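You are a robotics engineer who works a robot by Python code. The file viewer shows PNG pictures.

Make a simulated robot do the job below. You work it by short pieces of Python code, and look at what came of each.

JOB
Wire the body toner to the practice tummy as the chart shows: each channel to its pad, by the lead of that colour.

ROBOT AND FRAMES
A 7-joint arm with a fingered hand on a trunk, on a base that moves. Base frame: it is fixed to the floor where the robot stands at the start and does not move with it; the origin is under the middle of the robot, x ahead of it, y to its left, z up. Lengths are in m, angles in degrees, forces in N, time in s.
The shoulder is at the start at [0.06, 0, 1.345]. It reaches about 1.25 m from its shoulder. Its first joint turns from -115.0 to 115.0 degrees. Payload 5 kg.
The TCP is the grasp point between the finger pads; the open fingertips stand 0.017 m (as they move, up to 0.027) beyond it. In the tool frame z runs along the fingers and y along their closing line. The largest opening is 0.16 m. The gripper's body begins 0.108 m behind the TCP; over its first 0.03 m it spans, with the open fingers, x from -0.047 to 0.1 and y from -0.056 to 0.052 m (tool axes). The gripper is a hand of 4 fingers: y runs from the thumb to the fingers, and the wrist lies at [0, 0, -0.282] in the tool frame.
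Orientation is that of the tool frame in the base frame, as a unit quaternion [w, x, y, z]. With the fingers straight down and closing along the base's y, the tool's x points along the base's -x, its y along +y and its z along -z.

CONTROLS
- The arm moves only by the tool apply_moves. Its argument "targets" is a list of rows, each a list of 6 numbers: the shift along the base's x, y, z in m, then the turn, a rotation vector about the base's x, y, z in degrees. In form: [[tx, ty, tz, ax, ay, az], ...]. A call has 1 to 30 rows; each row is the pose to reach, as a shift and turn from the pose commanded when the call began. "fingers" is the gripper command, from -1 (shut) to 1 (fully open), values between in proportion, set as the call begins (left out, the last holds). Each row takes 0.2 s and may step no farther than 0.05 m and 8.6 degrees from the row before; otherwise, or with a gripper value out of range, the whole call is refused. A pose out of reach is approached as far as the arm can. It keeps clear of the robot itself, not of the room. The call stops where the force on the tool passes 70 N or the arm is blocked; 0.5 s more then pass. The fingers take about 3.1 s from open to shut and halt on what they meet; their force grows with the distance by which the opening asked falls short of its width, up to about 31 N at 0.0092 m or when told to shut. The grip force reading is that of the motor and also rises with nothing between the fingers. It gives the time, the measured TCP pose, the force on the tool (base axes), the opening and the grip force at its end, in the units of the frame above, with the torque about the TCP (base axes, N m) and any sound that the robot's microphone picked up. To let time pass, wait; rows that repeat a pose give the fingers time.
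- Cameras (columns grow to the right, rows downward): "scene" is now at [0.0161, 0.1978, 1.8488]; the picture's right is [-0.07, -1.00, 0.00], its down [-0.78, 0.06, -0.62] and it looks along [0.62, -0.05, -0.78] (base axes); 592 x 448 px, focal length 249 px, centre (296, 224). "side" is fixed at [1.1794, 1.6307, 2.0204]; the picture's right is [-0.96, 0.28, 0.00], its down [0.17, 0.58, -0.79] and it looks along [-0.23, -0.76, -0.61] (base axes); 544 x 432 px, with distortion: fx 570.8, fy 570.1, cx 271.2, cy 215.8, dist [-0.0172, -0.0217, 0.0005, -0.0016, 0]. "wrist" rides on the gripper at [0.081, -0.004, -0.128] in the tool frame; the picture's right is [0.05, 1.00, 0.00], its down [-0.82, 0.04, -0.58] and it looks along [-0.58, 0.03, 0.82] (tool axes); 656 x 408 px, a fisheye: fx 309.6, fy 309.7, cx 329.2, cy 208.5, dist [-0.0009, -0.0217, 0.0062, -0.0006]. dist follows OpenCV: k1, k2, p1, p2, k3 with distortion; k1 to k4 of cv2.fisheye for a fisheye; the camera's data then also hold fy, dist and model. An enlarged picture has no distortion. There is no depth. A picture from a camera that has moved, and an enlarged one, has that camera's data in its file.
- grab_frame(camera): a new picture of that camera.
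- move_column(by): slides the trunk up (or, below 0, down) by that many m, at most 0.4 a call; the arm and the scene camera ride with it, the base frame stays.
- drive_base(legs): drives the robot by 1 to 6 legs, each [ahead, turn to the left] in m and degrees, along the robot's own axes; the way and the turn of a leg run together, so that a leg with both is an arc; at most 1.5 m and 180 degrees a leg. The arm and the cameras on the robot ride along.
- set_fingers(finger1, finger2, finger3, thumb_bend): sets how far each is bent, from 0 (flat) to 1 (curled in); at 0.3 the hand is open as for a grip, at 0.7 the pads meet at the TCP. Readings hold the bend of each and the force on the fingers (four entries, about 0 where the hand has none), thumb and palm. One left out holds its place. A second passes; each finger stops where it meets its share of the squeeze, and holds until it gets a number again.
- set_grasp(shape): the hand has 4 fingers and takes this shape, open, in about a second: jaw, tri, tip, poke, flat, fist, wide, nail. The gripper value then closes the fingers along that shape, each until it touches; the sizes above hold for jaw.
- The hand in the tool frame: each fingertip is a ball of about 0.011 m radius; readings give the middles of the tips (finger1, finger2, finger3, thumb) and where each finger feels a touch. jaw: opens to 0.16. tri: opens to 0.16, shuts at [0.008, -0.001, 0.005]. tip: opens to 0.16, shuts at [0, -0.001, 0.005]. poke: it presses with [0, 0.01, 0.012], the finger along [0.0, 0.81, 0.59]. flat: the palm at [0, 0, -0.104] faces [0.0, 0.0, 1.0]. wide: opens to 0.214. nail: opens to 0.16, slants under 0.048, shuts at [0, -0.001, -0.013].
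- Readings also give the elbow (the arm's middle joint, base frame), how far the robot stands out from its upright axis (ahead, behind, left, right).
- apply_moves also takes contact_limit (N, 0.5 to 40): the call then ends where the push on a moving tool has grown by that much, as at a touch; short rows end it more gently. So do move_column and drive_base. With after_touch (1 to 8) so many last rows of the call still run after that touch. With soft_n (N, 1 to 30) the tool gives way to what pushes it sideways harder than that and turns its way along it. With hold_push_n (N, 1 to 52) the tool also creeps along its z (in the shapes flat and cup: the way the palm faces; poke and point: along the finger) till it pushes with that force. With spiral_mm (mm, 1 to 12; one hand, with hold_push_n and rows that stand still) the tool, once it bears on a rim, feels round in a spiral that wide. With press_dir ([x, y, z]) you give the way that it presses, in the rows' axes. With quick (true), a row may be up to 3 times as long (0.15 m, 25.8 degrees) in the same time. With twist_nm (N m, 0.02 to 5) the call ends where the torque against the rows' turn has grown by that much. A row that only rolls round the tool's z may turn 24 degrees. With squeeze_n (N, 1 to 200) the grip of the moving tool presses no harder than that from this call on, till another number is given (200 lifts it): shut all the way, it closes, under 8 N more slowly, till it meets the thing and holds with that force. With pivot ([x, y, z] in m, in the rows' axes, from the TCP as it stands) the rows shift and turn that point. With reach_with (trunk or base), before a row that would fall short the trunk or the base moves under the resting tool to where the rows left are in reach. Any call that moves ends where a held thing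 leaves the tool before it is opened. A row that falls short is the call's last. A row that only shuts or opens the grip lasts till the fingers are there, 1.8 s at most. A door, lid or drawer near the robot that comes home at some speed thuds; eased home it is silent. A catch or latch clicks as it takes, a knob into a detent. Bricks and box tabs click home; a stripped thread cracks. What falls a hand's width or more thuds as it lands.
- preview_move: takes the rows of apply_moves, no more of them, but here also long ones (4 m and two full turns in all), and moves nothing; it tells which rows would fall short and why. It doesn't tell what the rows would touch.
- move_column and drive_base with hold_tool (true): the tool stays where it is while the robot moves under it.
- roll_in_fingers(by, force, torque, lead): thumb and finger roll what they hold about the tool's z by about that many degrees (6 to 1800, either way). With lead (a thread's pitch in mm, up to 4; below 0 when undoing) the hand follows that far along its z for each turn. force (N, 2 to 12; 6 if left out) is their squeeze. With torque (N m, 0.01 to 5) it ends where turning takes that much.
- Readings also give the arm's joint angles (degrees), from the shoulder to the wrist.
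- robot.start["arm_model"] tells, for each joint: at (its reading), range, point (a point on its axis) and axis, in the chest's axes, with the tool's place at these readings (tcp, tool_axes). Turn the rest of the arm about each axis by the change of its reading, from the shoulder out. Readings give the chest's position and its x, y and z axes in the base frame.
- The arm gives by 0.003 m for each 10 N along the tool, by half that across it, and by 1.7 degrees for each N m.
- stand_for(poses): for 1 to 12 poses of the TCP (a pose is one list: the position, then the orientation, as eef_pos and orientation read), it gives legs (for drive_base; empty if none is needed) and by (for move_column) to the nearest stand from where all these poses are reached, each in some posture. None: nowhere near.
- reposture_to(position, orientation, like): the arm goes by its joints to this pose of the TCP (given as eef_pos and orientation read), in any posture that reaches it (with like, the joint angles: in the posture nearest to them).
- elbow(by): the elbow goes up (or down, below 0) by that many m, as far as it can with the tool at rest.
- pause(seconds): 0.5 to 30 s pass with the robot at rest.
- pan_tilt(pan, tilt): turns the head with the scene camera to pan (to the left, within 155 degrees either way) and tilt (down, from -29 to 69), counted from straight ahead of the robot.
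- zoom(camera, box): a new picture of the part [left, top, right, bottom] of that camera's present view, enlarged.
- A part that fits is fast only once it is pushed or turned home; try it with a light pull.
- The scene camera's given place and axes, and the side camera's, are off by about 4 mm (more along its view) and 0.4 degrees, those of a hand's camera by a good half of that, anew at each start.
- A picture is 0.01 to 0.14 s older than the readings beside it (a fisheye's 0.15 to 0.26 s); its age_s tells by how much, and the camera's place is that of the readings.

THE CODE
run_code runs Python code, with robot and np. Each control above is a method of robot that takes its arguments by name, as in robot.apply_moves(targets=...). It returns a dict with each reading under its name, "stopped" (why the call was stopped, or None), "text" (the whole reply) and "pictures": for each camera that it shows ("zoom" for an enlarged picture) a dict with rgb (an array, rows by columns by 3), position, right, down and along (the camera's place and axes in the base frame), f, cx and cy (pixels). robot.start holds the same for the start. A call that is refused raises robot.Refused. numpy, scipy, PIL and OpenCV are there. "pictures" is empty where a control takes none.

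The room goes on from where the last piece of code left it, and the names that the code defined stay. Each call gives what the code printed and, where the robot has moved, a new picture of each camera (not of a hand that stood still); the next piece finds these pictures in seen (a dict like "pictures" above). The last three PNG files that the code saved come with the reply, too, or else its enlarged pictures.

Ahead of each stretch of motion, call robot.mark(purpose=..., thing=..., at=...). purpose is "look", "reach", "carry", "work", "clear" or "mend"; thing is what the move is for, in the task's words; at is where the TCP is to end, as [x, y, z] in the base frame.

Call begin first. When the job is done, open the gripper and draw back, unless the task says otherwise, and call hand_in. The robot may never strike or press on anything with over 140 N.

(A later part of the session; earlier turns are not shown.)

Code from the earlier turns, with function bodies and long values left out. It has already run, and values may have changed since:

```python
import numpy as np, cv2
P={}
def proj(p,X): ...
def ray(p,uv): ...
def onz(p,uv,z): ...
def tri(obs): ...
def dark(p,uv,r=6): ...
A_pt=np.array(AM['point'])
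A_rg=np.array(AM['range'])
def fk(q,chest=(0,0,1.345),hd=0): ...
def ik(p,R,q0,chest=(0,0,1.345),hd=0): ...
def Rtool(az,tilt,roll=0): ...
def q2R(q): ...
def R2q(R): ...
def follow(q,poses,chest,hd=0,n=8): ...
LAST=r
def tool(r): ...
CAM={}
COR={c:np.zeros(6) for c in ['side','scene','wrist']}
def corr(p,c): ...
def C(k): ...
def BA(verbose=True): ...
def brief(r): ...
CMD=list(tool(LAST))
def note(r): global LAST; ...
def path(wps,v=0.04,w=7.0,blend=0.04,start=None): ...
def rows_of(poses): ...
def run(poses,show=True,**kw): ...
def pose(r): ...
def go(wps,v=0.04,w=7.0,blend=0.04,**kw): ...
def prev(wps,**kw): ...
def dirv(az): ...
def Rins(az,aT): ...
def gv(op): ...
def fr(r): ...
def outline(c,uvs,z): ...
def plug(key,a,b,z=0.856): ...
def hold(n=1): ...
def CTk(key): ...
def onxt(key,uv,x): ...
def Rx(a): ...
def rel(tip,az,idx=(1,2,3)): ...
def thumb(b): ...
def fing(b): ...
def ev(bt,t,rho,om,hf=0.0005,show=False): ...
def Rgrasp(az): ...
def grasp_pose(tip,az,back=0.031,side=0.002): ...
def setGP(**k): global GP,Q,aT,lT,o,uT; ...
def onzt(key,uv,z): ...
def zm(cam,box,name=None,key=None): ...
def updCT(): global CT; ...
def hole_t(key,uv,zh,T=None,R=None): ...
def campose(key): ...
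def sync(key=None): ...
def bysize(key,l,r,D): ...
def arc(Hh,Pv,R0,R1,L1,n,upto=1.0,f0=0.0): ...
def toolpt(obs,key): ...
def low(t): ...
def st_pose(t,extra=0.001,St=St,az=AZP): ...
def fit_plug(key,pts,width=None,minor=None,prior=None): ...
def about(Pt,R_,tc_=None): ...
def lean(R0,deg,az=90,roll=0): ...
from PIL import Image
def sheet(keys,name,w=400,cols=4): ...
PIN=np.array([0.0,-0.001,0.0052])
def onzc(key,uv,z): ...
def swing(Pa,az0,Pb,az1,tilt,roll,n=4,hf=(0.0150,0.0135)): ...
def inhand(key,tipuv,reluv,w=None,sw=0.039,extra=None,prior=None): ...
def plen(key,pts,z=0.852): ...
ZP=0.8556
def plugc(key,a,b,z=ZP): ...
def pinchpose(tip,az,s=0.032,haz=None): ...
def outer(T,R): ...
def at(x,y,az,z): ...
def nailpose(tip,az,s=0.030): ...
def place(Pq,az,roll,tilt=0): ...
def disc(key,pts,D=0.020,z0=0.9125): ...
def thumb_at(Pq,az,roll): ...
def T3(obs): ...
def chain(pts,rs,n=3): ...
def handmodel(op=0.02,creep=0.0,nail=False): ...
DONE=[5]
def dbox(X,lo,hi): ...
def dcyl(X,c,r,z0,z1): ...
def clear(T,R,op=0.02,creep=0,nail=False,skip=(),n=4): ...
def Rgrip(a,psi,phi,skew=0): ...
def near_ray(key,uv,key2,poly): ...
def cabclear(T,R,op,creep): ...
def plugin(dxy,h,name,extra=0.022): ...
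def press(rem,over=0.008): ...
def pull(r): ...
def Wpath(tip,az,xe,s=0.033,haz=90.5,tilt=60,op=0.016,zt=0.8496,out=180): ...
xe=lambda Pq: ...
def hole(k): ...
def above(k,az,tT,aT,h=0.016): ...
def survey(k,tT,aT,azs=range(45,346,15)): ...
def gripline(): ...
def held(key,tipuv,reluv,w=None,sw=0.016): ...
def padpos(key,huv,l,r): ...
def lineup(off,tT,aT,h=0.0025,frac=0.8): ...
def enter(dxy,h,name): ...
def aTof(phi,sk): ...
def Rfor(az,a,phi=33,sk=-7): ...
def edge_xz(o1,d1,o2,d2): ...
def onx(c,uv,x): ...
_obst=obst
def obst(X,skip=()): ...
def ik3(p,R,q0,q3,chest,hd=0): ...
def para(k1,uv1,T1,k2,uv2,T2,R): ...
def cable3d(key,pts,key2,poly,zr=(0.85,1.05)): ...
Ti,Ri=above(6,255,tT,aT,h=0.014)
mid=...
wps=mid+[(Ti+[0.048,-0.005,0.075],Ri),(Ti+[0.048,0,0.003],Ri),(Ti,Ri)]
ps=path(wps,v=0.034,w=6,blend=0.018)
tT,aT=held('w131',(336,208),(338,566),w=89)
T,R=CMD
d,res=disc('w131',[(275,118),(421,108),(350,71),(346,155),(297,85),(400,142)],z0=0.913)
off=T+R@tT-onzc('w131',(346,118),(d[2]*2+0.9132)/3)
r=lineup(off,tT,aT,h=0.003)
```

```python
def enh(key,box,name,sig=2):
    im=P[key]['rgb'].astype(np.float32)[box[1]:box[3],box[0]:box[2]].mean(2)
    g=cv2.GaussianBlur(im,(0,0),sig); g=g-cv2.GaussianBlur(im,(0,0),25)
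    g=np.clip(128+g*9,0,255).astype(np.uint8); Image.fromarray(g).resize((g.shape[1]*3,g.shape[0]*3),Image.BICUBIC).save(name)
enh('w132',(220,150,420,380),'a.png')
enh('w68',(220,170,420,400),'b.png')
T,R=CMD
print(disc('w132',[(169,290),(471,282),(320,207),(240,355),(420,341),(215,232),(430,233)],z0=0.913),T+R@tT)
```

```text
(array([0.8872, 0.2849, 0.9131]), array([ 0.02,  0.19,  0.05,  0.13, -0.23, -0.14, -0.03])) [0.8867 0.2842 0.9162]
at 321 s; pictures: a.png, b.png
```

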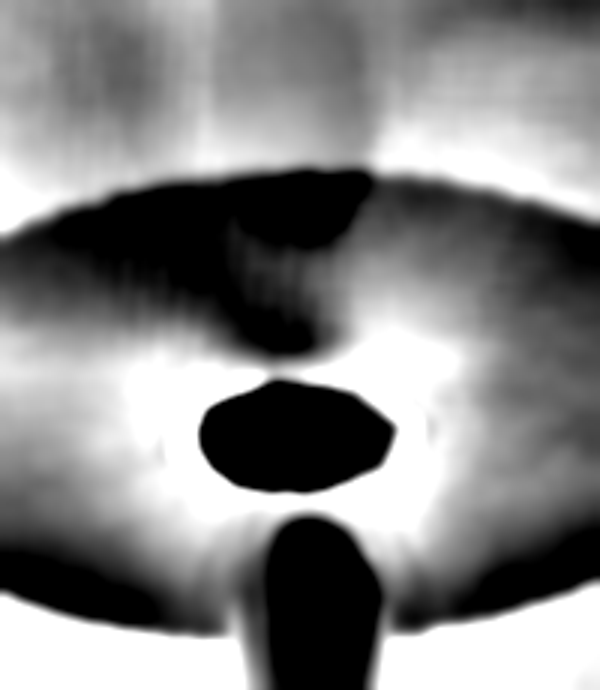

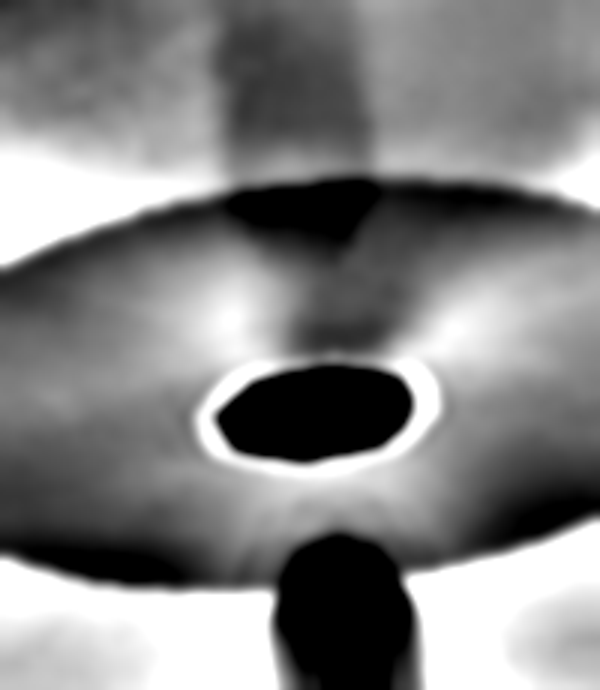

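```python
r,dep=enter([0.00065,0.0015],0.0033,'orange lead plug into channel 6')
zm('wrist',[300,100,365,165],'a.png','w133')
if (not r['stopped'] and r['wrist_force'][2]<1.5) or dep>0.004:
    r=press(0.014-dep)
    zm('wrist',[300,115,365,180],'b.png','w134')
```

```text
t 322.3 stop: None | pos [0.8899, 0.2851, 0.9492] F [-0.2, -0.6, 1.8]  Tq [0.03, -0.02, 0.01]
   bend [0.28, 0.69, 0.17, 0.68] ff [0.0, 10.3, 0.0, 0.1, 10.3, 0.1] q [-13.8, 47.4, -5.5, 104.9, -102.1, -42.9, -43.0]
   > touch: [-, [0.0026, 0.0059, 0.0038], -, [0.0008, -0.0051, 0.0028]]
   > joints allow a turn about the tool's z of: [210.0, -170.0]
depth 4.0 mm [0.0, 10.3, 0.0, 0.1, 10.3, 0.1]
at 322 s; pictures: scene, wrist, side, a.png
```

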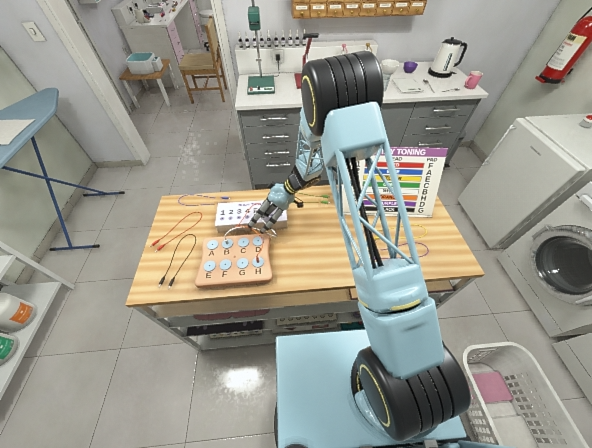

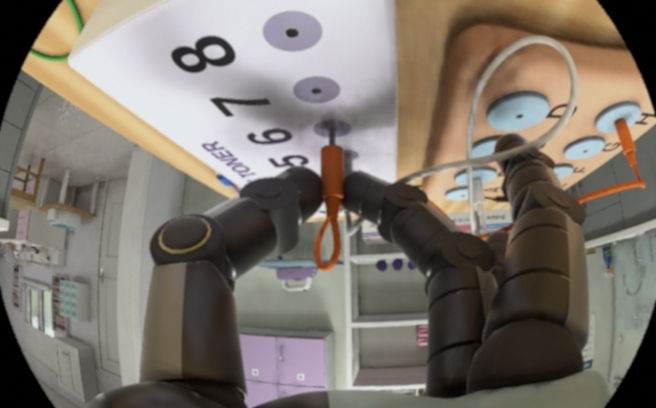

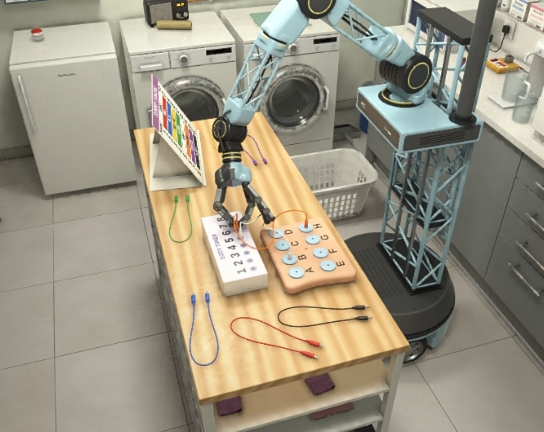

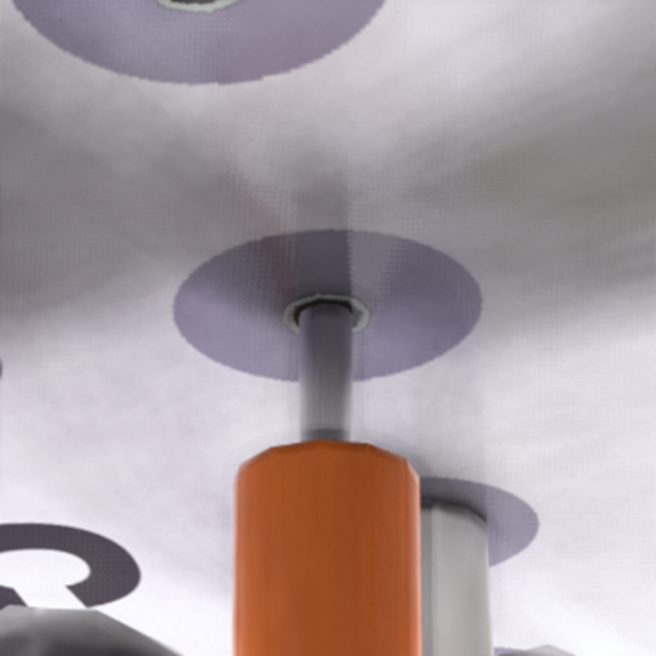

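```python
def pull(r):
    f=r['wrist_force'][2]; T,R=CMD[0].copy(),CMD[1].copy(); up=max(f,0)*0.00044+0.0012
    r=run([(T+[0,0,d],R) for d in (up*0.5,up,up)],show=False); print('pull',r['wrist_force'],r['stopped']); return r
r=press(0.0113,0.0075)
zm('wrist',[300,115,365,180],'a.png','w134')
if 'snap' in r['text']:
    r=pull(r); zm('wrist',[300,115,365,180],'b.png','w135')
```

```text
t 324.0 stop: None | pos [0.8881, 0.2856, 0.9356] F [2.1, 1.6, 16.9]  Tq [0.03, 0.03, 0.03]
   bend [0.27, 0.69, 0.26, 0.68] ff [0.0, 23.9, 0.0, 0.0, 25.2, 0.0] q [-13.6, 48.6, -5.2, 104.6, -101.0, -42.3, -44.6]
   > touch: [-, [0.0016, 0.007, 0.0037], -, [0.002, -0.0049, 0.0018]]
   > joints allow a turn about the tool's z of: [210.0, -170.0]
   > heard: snap
324.0 tip op 0.0072 bend [0.27, 0.69, 0.26, 0.68] tips [[0.03, 0.0946, 0.004], [0.0003, 0.0133, 0.006], [-0.0295, 0.0954, 0.0039], [0.0004, -0.0136, 0.0022]] ff [0.0, 23.9, 0.0, 0.0, 25.2, 0.0]
pull [-1.7, -0.3, 0.5] None
at 325 s; pictures: scene, wrist, side, a.png, b.png
```

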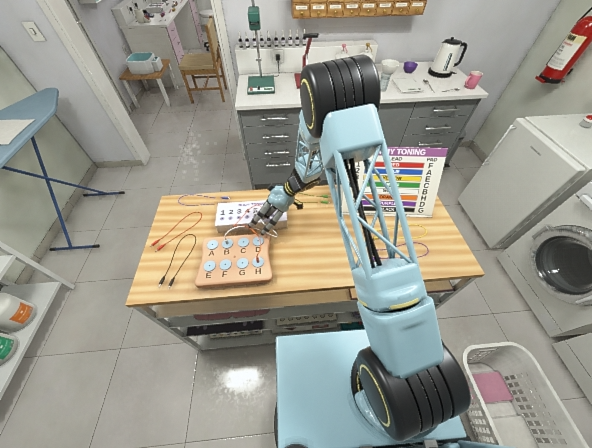

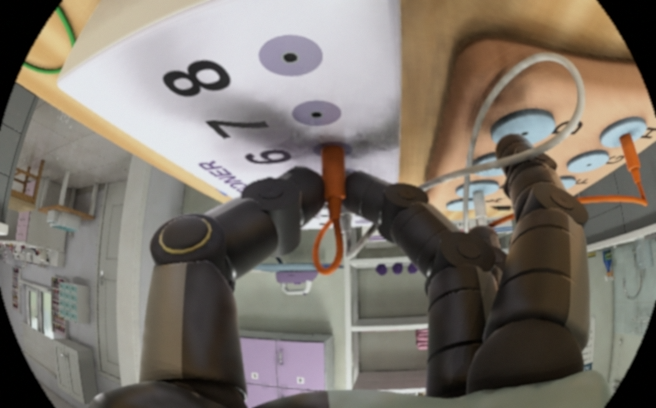

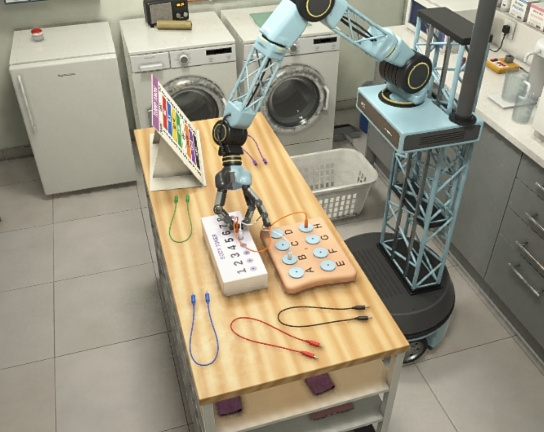

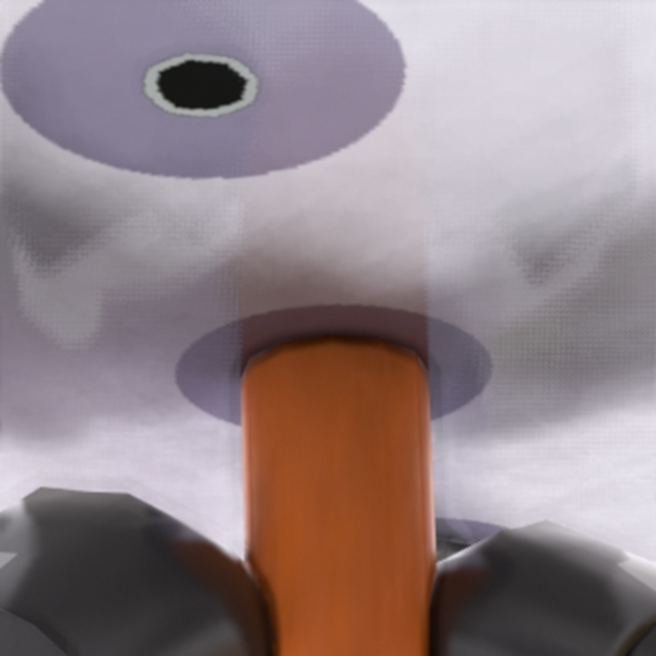

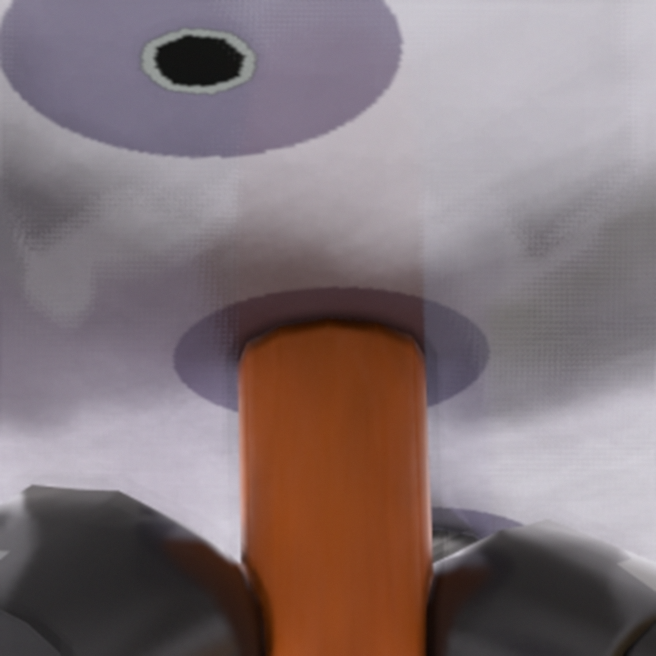

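```python
import inspect
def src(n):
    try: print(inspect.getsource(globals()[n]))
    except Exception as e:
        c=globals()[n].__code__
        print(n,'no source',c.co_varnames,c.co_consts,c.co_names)
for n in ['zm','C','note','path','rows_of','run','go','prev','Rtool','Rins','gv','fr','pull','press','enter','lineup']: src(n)
```

```text
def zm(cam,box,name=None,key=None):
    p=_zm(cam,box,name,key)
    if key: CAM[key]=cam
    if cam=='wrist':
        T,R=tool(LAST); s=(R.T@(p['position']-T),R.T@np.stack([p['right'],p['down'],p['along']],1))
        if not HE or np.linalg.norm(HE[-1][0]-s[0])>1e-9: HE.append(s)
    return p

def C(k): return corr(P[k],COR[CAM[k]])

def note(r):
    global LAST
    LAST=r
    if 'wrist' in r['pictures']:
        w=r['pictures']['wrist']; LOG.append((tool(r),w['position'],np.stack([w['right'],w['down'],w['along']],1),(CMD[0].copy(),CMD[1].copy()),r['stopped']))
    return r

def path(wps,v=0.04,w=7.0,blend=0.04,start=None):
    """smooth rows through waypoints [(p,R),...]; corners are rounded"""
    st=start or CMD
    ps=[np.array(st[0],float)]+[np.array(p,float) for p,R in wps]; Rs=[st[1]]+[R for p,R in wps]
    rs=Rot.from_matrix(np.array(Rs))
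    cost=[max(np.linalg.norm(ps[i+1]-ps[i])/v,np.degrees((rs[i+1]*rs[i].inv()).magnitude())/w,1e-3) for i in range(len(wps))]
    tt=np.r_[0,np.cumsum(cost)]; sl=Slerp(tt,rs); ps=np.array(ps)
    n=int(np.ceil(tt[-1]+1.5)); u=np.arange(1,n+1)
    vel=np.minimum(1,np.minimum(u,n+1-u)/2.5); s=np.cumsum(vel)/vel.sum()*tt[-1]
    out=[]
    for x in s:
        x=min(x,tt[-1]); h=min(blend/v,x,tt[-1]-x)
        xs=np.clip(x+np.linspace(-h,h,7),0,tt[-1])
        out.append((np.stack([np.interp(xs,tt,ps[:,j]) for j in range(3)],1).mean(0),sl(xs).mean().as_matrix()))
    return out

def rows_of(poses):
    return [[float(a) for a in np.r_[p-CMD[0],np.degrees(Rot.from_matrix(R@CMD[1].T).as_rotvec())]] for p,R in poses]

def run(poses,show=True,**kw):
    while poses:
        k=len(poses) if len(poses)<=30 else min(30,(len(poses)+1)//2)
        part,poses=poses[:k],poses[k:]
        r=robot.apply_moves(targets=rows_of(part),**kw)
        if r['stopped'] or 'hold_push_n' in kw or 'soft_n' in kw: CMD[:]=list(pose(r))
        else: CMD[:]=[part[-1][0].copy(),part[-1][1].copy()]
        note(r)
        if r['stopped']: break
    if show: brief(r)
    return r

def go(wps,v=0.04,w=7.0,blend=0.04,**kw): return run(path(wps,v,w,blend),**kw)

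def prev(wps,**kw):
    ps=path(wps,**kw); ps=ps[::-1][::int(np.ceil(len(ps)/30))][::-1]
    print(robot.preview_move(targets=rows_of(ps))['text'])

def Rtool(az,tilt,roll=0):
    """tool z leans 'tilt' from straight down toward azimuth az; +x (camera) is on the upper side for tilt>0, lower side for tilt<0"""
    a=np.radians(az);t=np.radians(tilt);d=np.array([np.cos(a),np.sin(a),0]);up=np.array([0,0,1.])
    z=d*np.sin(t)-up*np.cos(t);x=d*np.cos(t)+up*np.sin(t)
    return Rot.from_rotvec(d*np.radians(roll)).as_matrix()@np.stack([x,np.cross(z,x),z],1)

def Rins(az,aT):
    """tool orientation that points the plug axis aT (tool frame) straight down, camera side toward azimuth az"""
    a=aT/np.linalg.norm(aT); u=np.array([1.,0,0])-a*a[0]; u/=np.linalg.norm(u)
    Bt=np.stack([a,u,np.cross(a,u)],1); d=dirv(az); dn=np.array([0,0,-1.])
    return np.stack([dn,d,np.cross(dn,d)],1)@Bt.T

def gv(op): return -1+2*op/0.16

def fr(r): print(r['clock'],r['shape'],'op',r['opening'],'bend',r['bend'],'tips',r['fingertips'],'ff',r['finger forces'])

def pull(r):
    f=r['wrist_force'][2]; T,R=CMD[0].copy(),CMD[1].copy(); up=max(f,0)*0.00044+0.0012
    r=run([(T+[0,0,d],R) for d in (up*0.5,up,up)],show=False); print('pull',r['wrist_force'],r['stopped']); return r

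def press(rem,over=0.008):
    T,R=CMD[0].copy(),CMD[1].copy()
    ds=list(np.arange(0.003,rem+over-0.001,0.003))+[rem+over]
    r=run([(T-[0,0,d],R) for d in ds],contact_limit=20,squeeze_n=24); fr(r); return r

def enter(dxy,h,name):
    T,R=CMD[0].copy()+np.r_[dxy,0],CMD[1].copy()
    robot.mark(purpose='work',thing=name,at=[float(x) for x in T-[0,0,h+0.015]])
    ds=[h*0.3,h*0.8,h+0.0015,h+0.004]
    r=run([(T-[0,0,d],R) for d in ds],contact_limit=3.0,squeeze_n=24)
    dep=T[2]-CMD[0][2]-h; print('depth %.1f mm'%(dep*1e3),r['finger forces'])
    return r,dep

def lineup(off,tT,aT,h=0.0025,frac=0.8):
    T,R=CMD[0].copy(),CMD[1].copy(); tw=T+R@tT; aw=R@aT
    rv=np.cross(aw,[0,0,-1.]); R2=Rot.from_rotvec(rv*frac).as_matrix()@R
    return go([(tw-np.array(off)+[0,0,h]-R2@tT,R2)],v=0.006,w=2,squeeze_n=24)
at 325 s; pictures: none, as the robot has not moved
```

```python
zm('scene',[0,0,592,448],'a.png','s0')
zm('side',[100,80,460,366],'b.png','d0')
zm('wrist',[130,30,530,330],'c.png','w0')
fr(LAST); print(LAST['wrist_force'])
```

```text
325.1 tip op 0.0068 bend [0.29, 0.69, 0.28, 0.68] tips [[0.0299, 0.0923, 0.0049], [0.0003, 0.0133, 0.006], [-0.0298, 0.0929, 0.0052], [-0.0006, -0.0148, 0.0037]] ff [0.0, 10.4, 0.1, 0.0, 9.8, 0.0]
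[-1.7, -0.3, 0.5]
at 325 s; pictures: a.png, b.png, c.png
```

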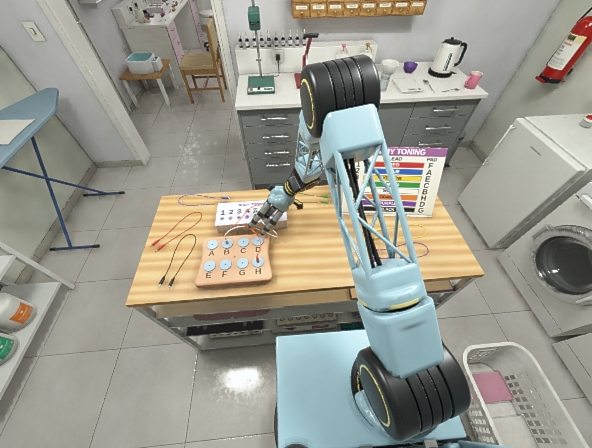

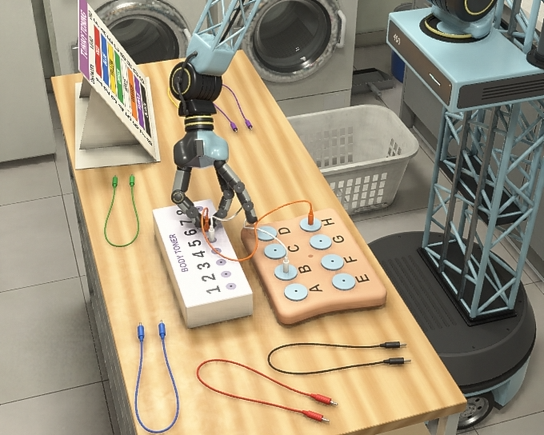

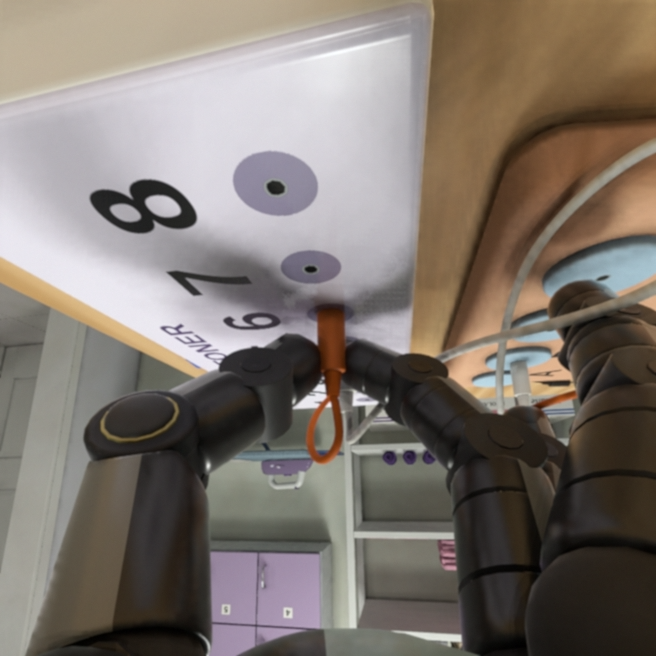

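```python
T,R=CMD[0].copy(),CMD[1].copy()
robot.mark(purpose='work',thing='orange plug in socket 6: light pull',at=[float(x) for x in T+[0,0,0.0018]])
r=run([(T+[0,0,d],R) for d in (0.001,0.0018,0.0018)])
print(r['text'][-400:])
zm('wrist',[270,100,400,240],'c.png','w1')
```

```text
t 326.2 stop: None | pos [0.8892, 0.2854, 0.9371] F [-0.6, -0.3, -7.0]  Tq [0.02, 0.04, 0.0]
   bend [0.27, 0.69, 0.27, 0.68] ff [0.0, 18.9, 0.0, 0.0, 17.9, 0.1] q [-13.8, 48.3, -5.4, 104.7, -101.6, -42.3, -43.8]
   > touch: [-, [0.0013, 0.0062, 0.004], -, [0.0022, -0.0046, 0.0025]]
   > joints allow a turn about the tool's z of: [210.0, -170.0]
4.7, -101.6, -42.3, -43.8]
elbow: [0.6094, 0.0858, 1.5433]
joints allow a turn about the tool's z of: [210.0, -170.0]
trunk travel left (down, up): [-0.598, 0.392]
robot x, y, heading: [0.1594, 0.0006, -0.1]
stands out: [0.799, 0.31, 0.35, 0.35]
chest position: [0.1582, 0.0001, 1.2425]
chest axes: [[1.0, -0.0037, -0.0004], [0.0037, 1.0, -0.0003], [0.0004, 0.0003, 1.0]]
head pan, tilt: [-4.3, 51.7]
at 326 s; pictures: scene, wrist, side, c.png
```

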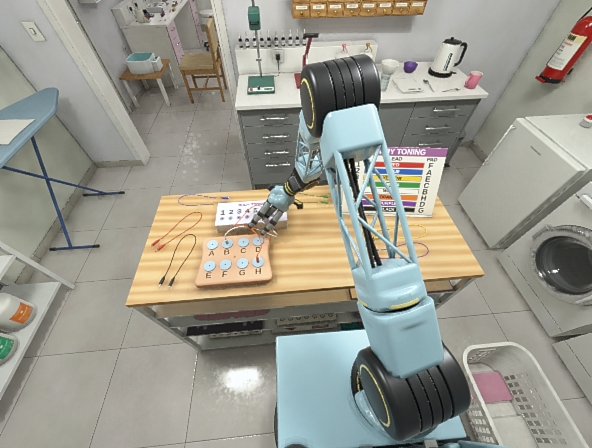

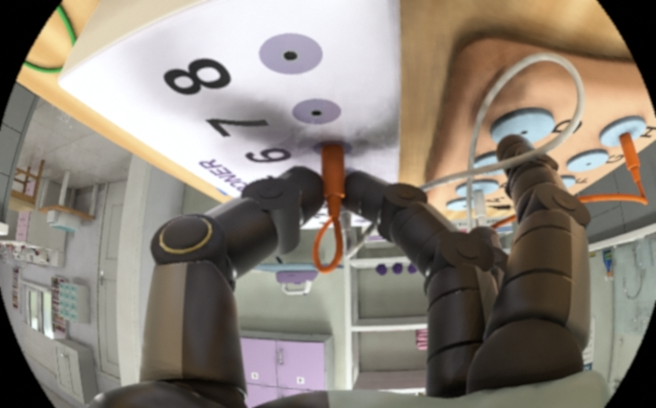

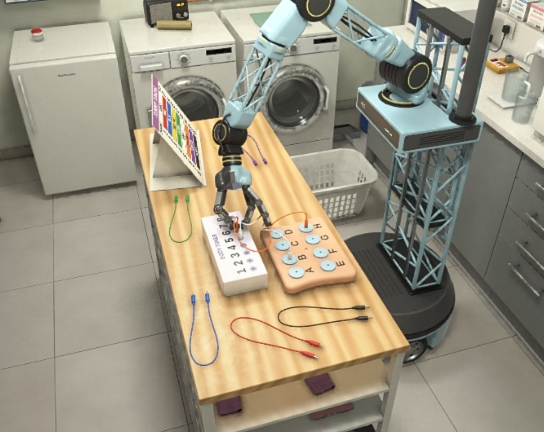

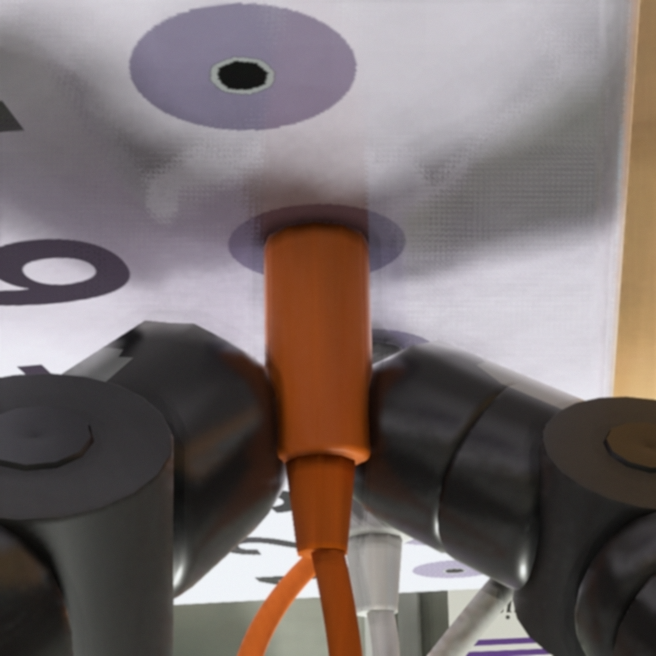

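```python
DONE.append(6)
aT0=aTof(34,-7); tT0=PIN+0.034*aT0
print('C'); survey('C',tT0,aT0)
print('4'); survey(4,tT0,aT0,range(45,181,15))
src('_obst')
```

```text
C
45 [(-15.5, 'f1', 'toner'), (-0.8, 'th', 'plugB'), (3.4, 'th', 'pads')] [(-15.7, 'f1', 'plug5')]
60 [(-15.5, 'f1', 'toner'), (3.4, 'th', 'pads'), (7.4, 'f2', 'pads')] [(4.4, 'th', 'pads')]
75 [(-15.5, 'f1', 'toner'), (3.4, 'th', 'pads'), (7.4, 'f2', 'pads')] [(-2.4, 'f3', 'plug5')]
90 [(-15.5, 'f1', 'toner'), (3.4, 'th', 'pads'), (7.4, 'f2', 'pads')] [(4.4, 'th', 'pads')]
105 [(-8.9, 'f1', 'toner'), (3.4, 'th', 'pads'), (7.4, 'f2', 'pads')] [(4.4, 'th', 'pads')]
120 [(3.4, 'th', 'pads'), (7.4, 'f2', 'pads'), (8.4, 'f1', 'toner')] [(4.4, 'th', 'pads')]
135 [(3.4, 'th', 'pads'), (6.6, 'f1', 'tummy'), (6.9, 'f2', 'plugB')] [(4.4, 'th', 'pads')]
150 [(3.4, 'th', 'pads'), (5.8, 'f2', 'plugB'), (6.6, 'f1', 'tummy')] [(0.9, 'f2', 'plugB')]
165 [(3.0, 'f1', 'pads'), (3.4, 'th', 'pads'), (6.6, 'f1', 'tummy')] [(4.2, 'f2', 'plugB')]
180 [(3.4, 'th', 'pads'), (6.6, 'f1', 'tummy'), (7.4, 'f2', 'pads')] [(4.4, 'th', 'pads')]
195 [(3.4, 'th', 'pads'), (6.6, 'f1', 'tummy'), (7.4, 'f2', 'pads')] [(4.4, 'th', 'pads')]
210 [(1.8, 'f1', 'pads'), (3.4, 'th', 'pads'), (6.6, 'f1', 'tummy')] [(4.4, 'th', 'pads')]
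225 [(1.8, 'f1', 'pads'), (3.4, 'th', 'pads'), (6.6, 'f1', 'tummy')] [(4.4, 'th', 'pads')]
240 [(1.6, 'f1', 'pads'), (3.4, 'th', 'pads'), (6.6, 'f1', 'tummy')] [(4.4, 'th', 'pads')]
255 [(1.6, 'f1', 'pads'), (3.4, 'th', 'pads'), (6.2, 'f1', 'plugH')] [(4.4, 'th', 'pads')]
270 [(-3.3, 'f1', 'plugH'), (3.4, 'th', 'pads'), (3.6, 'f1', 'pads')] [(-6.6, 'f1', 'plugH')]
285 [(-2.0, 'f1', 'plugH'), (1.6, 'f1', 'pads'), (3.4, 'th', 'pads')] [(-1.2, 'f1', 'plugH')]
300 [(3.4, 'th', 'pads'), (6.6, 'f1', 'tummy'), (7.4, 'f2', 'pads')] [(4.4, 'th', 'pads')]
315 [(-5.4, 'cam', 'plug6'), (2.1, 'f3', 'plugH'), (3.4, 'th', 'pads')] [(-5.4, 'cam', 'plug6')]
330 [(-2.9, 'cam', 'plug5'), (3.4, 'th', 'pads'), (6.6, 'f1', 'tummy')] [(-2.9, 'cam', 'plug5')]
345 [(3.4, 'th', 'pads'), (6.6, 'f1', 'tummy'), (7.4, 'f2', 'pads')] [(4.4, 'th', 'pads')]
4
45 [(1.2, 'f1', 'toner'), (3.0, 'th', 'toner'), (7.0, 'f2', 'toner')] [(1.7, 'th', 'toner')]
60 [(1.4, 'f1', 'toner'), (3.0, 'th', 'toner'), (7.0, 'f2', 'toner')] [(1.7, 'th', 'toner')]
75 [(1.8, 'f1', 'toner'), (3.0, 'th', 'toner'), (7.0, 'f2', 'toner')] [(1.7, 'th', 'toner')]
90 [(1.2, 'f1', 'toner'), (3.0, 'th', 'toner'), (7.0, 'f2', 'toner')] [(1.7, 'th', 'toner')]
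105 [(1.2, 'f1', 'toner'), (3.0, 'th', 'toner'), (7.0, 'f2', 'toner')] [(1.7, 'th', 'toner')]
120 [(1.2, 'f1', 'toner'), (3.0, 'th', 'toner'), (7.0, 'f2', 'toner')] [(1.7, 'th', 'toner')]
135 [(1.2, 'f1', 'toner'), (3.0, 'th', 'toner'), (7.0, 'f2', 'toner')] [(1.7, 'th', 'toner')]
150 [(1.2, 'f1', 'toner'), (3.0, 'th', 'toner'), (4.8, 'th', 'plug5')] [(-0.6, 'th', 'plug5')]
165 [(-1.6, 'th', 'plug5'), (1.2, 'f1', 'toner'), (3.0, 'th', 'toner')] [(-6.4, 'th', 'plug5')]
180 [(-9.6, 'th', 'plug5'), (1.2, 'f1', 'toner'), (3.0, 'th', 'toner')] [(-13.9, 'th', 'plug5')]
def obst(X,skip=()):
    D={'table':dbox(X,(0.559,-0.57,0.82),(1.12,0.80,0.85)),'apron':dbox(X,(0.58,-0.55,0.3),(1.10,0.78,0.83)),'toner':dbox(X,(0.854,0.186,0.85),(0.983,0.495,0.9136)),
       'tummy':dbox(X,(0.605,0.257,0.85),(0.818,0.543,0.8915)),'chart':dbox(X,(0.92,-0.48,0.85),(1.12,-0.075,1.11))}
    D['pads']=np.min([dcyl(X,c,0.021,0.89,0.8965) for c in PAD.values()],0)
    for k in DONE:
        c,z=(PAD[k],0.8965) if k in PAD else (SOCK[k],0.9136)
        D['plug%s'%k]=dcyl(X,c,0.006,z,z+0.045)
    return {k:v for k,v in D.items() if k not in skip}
at 326 s; pictures: none, as the robot has not moved
```

```python
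zm('side',[150,170,230,250],'a.png','dg')
zm('side',[205,185,335,285],'b.png','dt')
zm('wrist',[400,20,656,260],'c.png','w1')
for t in [(1.033,-0.041),(0.994,-0.035)]:
    print(proj(C('dg'),np.r_[t,ZP]))
print(P['dg']['rgb'].shape)
```

```text
[[195.6324 137.7956]]
[[256.7649 132.9327]]
(435, 544, 3)
at 326 s; pictures: a.png, b.png, c.png
```

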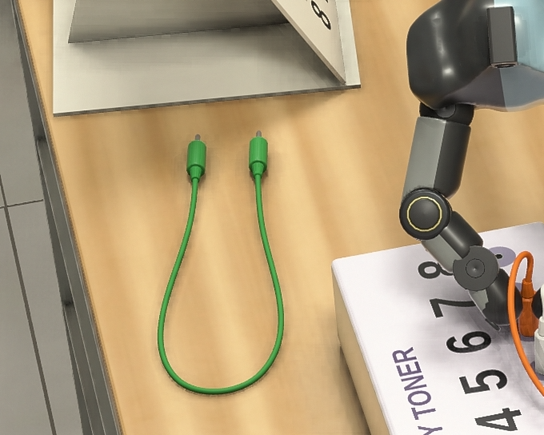

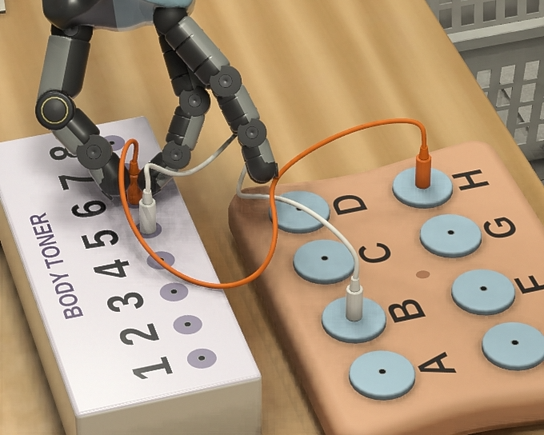

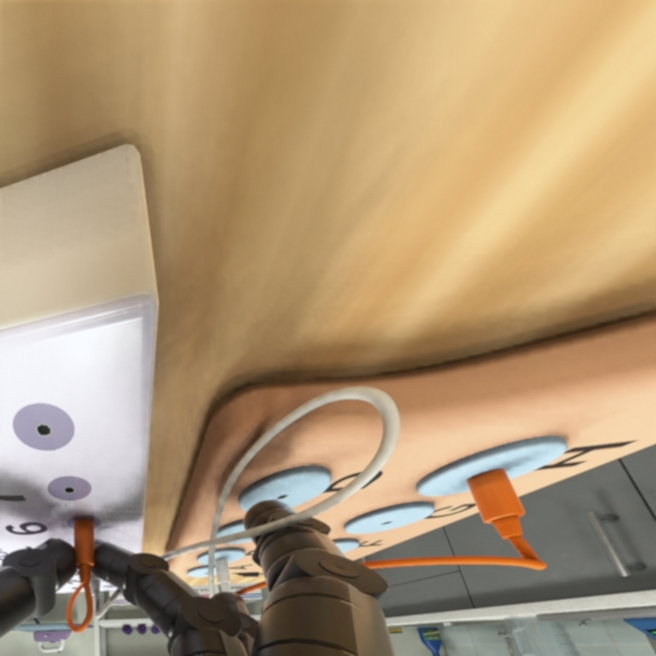

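```python
T,R=CMD[0].copy(),CMD[1].copy()
Tn=T-[0,0,0.0018]; Tw=Tn-R[:,2]*0.075+[0,0,0.01]
robot.mark(purpose='clear',thing='orange plug in socket 6',at=[float(x) for x in Tw])
r=run([(Tn,R)],show=False)
r=run([(Tn,R)]*3,fingers=gv(0.03),squeeze_n=200); fr(r)
r=go([(Tn-R[:,2]*0.04,R),(Tw,R)],v=0.012)
zm('side',[205,165,335,285],'b.png','dt')
```

```text
t 328.1 stop: None | pos [0.8885, 0.2846, 0.9372] F [0.4, -0.5, 0.5] [-0.28, 0.12, -0.37] Tq [0.0, -0.01, 0.0]
   bend [0.01, 0.62, 0.04, 0.62] ff [0.1, 0.1, 0.0, 0.0, 0.0, 0.0] q [-13.7, 48.4, -5.4, 104.7, -101.5, -42.3, -44.0]
   > joints allow a turn about the tool's z of: [210.0, -170.0]
328.1 tip op 0.032 bend [0.01, 0.62, 0.04, 0.62] tips [[0.0301, 0.1256, -0.0153], [0.0003, 0.0262, 0.0065], [-0.0303, 0.1211, -0.011], [-0.0004, -0.0274, 0.0042]] ff [0.1, 0.1, 0.0, 0.0, 0.0, 0.0]
t 330.3 stop: None | pos [0.8815, 0.2365, 1.0051] F [-0.5, 0.6, -0.4]  Tq [0.01, -0.02, 0.02]
   bend [0.01, 0.62, 0.01, 0.62] ff [0.0, 0.0, 0.0, 0.0, 0.0, 0.0] q [-12.2, 41.1, -8.6, 108.1, -107.3, -46.7, -40.3]
   > joints allow a turn about the tool's z of: [210.0, -170.0]
at 330 s; pictures: scene, wrist, side, b.png
```

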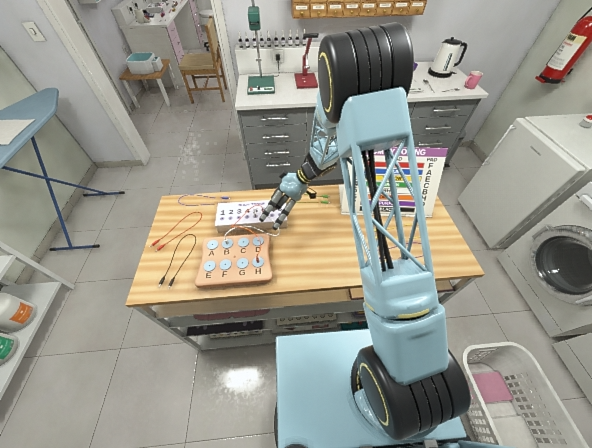

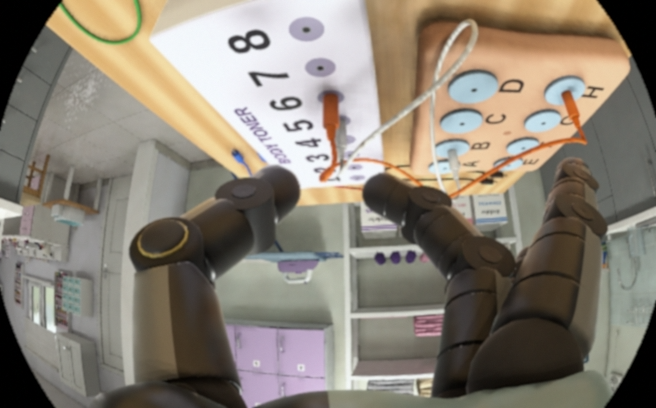

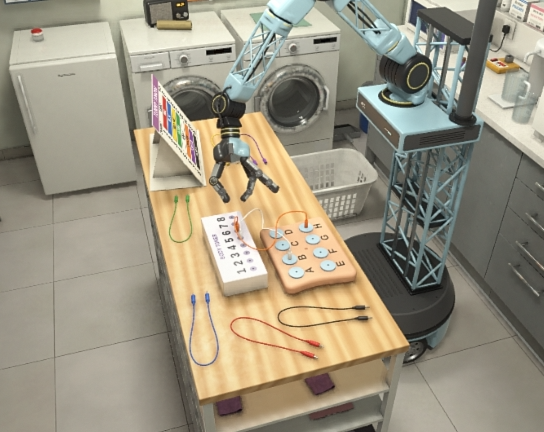

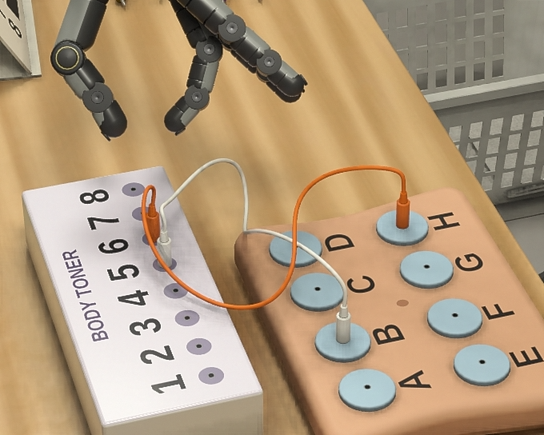

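```python
print(A_pt, A_rg)
print(np.linalg.norm(A_pt[3]-A_pt[1]),np.linalg.norm(A_pt[5]-A_pt[3]))
q=np.array(LAST['joint angles']); print(fk(q,LAST['chest position'])[2], LAST['eef_pos'], fk(q,LAST['chest position'])[0])
qq=q.copy(); 
for q4 in (2,10,20,30,40,50):
    qq[3]=q4; pts=fk(qq)[2]; print(q4,np.linalg.norm(pts[5]-pts[1]))
plugc2=lambda key,a,b:(onz(C(key),a,ZP),onz(C(key),b,ZP))
for a,b in (((197.5,135),(195.5,181)),((258.5,131),(258.5,177))):
    t,k=plugc2('dg',a,b); print(t,k,np.degrees(np.arctan2(*(t-k)[1::-1]))%360,np.linalg.norm(t-k))
for uv in ((21,20),(48,130),(80,260),(118,430)): print(onz(C('dg'),uv,0.8496))
for uv in ((55,114),(360,88)): print('foot',onz(C('dg'),uv,0.852))
zm('side',[140,170,200,230],'a.png','de')
zm('scene',[270,170,370,230],'b.png','se')
```

```text
[[ 0.0599 -0.0002 -0.0999]
 [ 0.0599 -0.0002  0.0001]
 [ 0.1287  0.0125  0.1325]
 [ 0.317   0.0708  0.4243]
 [ 0.3998  0.1676  0.3384]
 [ 0.5114  0.3385  0.1006]
 [ 0.5114  0.3385  0.0306]] [[-112.  112.]
 [ -18.  155.]
 [-147.  147.]
 [   2.  147.]
 [-164.  164.]
 [-115.  115.]
 [-172.  172.]]
0.5010858708844224 0.46285671649010346
[[ 0.2177 -0.0004  1.1427]
 [ 0.2177 -0.0004  1.2427]
 [ 0.3139  0.0203  1.3556]
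 [ 0.5713  0.0693  1.5909]
 [ 0.6849  0.0704  1.4875]
 [ 0.8487  0.0603  1.2205]
 [ 0.8562  0.1049  1.167 ]] [0.8815, 0.2365, 1.0051] [0.8786 0.2397 1.0054]
2 0.9614285869687285
10 0.9639459666099057
20 0.9604997353130259
30 0.9497552086930112
40 0.9317945623698229
50 0.9067552043604935
[ 1.0313 -0.044   0.8556] [1.0406 0.0062 0.8556] 259.49210559974597 0.051025369508508285
[ 0.9925 -0.037   0.8556] [1.0014 0.0135 0.8556] 260.0300244375211 0.05125730752189692
[ 1.1252 -0.2242  0.8496]
[ 1.1235 -0.0864  0.8496]
[1.1216 0.0599 0.8496]
[1.1216 0.2282 0.8496]
foot [ 1.117 -0.1    0.852]
foot [ 0.9185 -0.072   0.852 ]
at 330 s; pictures: a.png, b.png
```

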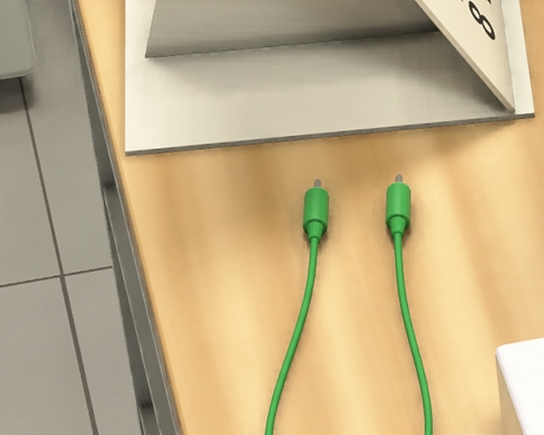

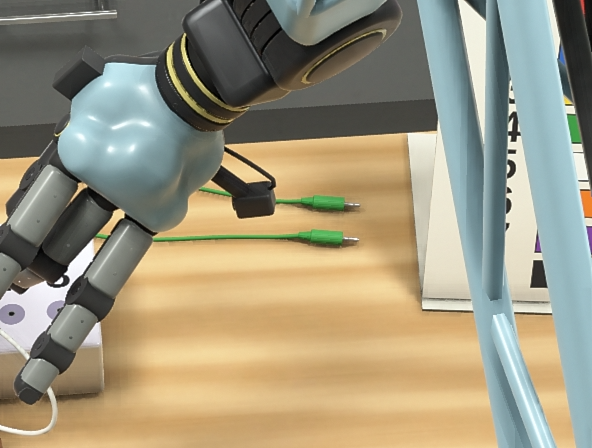

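```python
zm('side',[300,220,500,432],'a.png','db')
zm('scene',[140,260,400,448],'b.png','sb')
print(robot.start['stands out'])
b=np.array(LAST['robot x, y, heading'])
for uv in [(395,330),(410,350)]: pass
```

```text
[0.578, 0.31, 0.441, 0.35]
at 330 s; pictures: a.png, b.png
```

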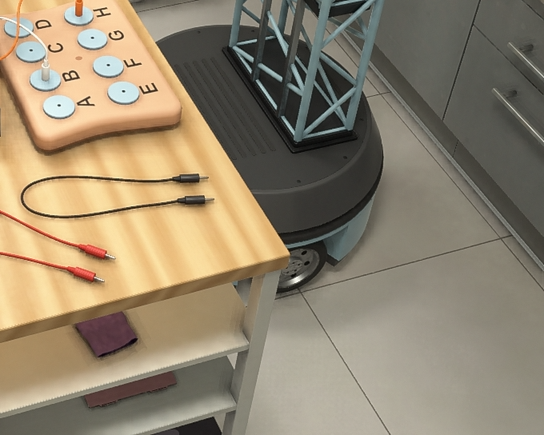

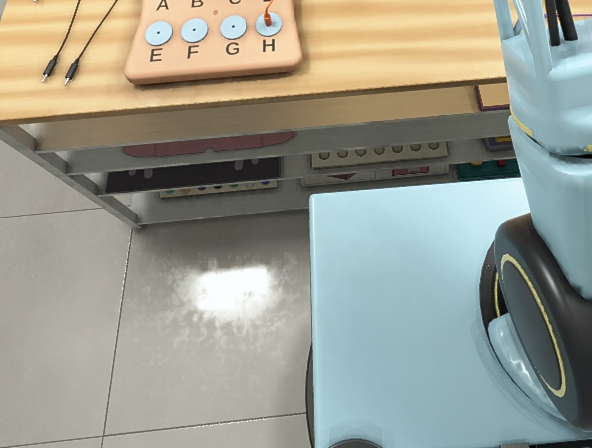

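```python
from PIL import ImageDraw
p=robot.start['pictures']['side']; c=corr(p,COR['side'])
im=Image.fromarray(p['rgb']).crop((300,200,544,432)).resize((976,928),Image.BICUBIC); d=ImageDraw.Draw(im)
for z,col in ((0.3,'red'),):
    t=np.radians(np.arange(0,360,5)); X=np.c_[0.31*np.cos(t),0.35*np.sin(t),0*t+z]
    for u in (proj(c,X)-[300,200])*4: d.ellipse([u[0]-2,u[1]-2,u[0]+2,u[1]+2],fill=col)
im.save('a.png')
print([k for k in P if CAM.get(k)=='scene'][:40])
print(onz(C('sb'),(135,228),0.0), onx(C('sb'),(300,212),0.565), onx(C('sb'),(310,195),0.40))
for uv in ((310,195),(520,178)): print(onz(C('sb'),uv,1.143))
```

```text
['sc_l', 'sc_m', 'sc_r', 'h_sc', 'sc1', 'sc5', 'sc10', 'sc11', 'sc20', 'sc30', 'sc31', 'sc34', 'sc35', 'sc44', 'sc45', 'sc54', 'sc76', 'sc77', 'sc78', 'sc79', 'sc85', 'sc95', 'sc101', 'sc102', 'sc117', 'sc121', 'sc122', 'sc129', 's0', 'se', 'sb']
[0.5675 0.7884 0.    ] [0.565 0.325 0.032] [0.4    0.2482 0.8571]
[0.3282 0.2317 1.143 ]
[0.3275 0.0183 1.143 ]
at 330 s; pictures: a.png
```

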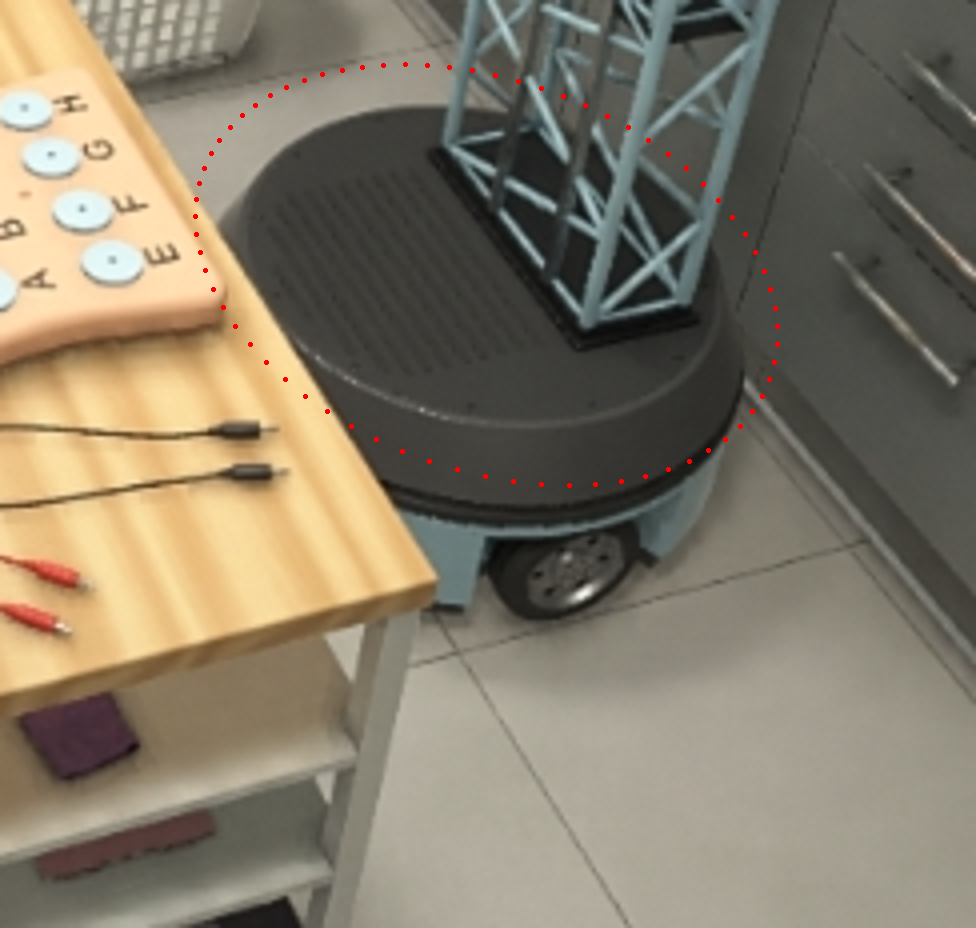

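```python
def lowest(R,op):
    S=np.concatenate([v for k,v in handmodel(op).items()]); return ((S[:,:3]@R.T)[:,2]-S[:,3]).min()
def cage(Pq,az,tilt,roll,op=0.016,gap=0.0011,side=0.0,zt=0.8496):
    R=Rtool(az,tilt,roll); T=np.array(Pq,float)+dirv(az+90)*side-R@PIN; T[2]=zt+gap-lowest(R,op); return T,R
def swing2(Pa,Pb,az,t0,t1,r0,r1,n=4,hf=(0.0145,0.0135)):
    wps=[]
    for u in np.linspace(0,1,n+1)[1:]:
        ro=r0+(r1-r0)*min(1,u*1.25); R=Rtool(az,t0+(t1-t0)*u,ro)
        h=(hf[0] if u<1 else hf[1])-0.006-0.019*np.sin(np.radians(abs(ro)))
        wps.append((Pa+(Pb-Pa)*u+[0,0,h]-R@PIN,R))
    return wps
tipG=np.array([1.032,-0.043,ZP]); azG=259.5
Pq=tipG-0.033*dirv(azG); xb=1.1225
st=cage(Pq,azG,27,-2,side=0.002)
Pe=np.array([xb-0.0043,Pq[1],ZP]); Pa=Pe-[0.006,0,0]
wps=[st,cage(Pa,275,27,-2)]+swing2(Pa,Pe,275,27,60,-2,-20)
_o=_obst
for T,R in wps: print(T,clear(T,R,0.016))
q=follow(np.array(LAST['joint angles']),[('h',st[0]+[0,0.02,0.04],st[1])]+[(str(i),T,R) for i,(T,R) in enumerate(wps)],(0.209,0,1.2425))
```

```text
[ 1.0396 -0.0084  0.8695] [(0.7, 'th', 'table'), (2.0, 'f2', 'table'), (11.6, 'f3', 'table'), (24.9, 'cam', 'chart')]
[ 1.1112 -0.0083  0.8695] [(2.0, 'f2', 'table'), (7.8, 'th', 'table'), (11.6, 'f3', 'table'), (24.1, 'f1', 'chart')]
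[ 1.113  -0.0076  0.8659] [(1.3, 'f2', 'table'), (5.0, 'th', 'table'), (15.5, 'f3', 'table'), (29.2, 'f1', 'chart')]
[ 1.1148 -0.007   0.8636] [(2.2, 'f2', 'table'), (4.2, 'th', 'table'), (20.8, 'f3', 'table'), (34.6, 'f1', 'chart')]
[ 1.1164 -0.0065  0.8613] [(2.9, 'f2', 'table'), (4.1, 'th', 'table'), (26.3, 'f3', 'table'), (40.4, 'f1', 'chart')]
[ 1.1178 -0.0061  0.8594] [(2.0, 'f2', 'table'), (5.3, 'th', 'table'), (22.8, 'f3', 'table'), (24.3, 'palm', 'table')]
h [ -35.   71.  -48.   74. -156.  -59.    5.] err 0.0 elbow [0.68 0.25 1.38]
0 [ -33.   74.  -47.   74. -156.  -57.    5.] err 0.0 elbow [0.69 0.24 1.35]
1 [ -30.   76.  -45.   65. -159.  -54.   -6.] err 0.0 elbow [0.71 0.22 1.34]
2 [ -31.   82.  -49.   56. -164.  -63.   -2.] err 0.0 elbow [0.71 0.23 1.29]
3 [ -31.   89.  -55.   47. -164.  -72.   -3.] err 0.0 elbow [0.71 0.23 1.23]
4 [ -30.   95.  -63.   38. -164.  -81.   -4.] err 0.0 elbow [0.72 0.22 1.18]
5 [ -32.  100.  -69.   35. -164.  -84.   -4.] err 0.0 elbow [0.71 0.22 1.14]
at 330 s; pictures: none, as the robot has not moved
```

```python
sh=np.array([0.05,0,0])
Rm=Rtool(258,0,0)
full=[(np.array([0.99,0.12,1.0]),Rm),(st[0]+[0,0.018,0.035],st[1])]+wps
prev([(T-sh,R) for T,R in full])
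prev([(T,R) for T,R in full])
```

```text
every row is in reach
fingertips at the last pose, as now bent (base frame): [[0.963, -0.017, 0.934], [1.044, -0.014, 0.866], [0.943, 0.011, 0.885], [1.095, -0.008, 0.848]]
would fall short: row 18, 19, 20 (row 18: the arm is stretched; short by 0.004 m and 9.0 degrees; the last pose is in reach with the trunk moved by -0.15 m; with reach_with the robot looks for a place from which the rows are in reach)
fingertips at the last pose, as now bent (base frame): [[1.013, -0.017, 0.934], [1.094, -0.014, 0.866], [0.993, 0.011, 0.885], [1.145, -0.008, 0.848]]
at 330 s; pictures: scene, wrist, side
```

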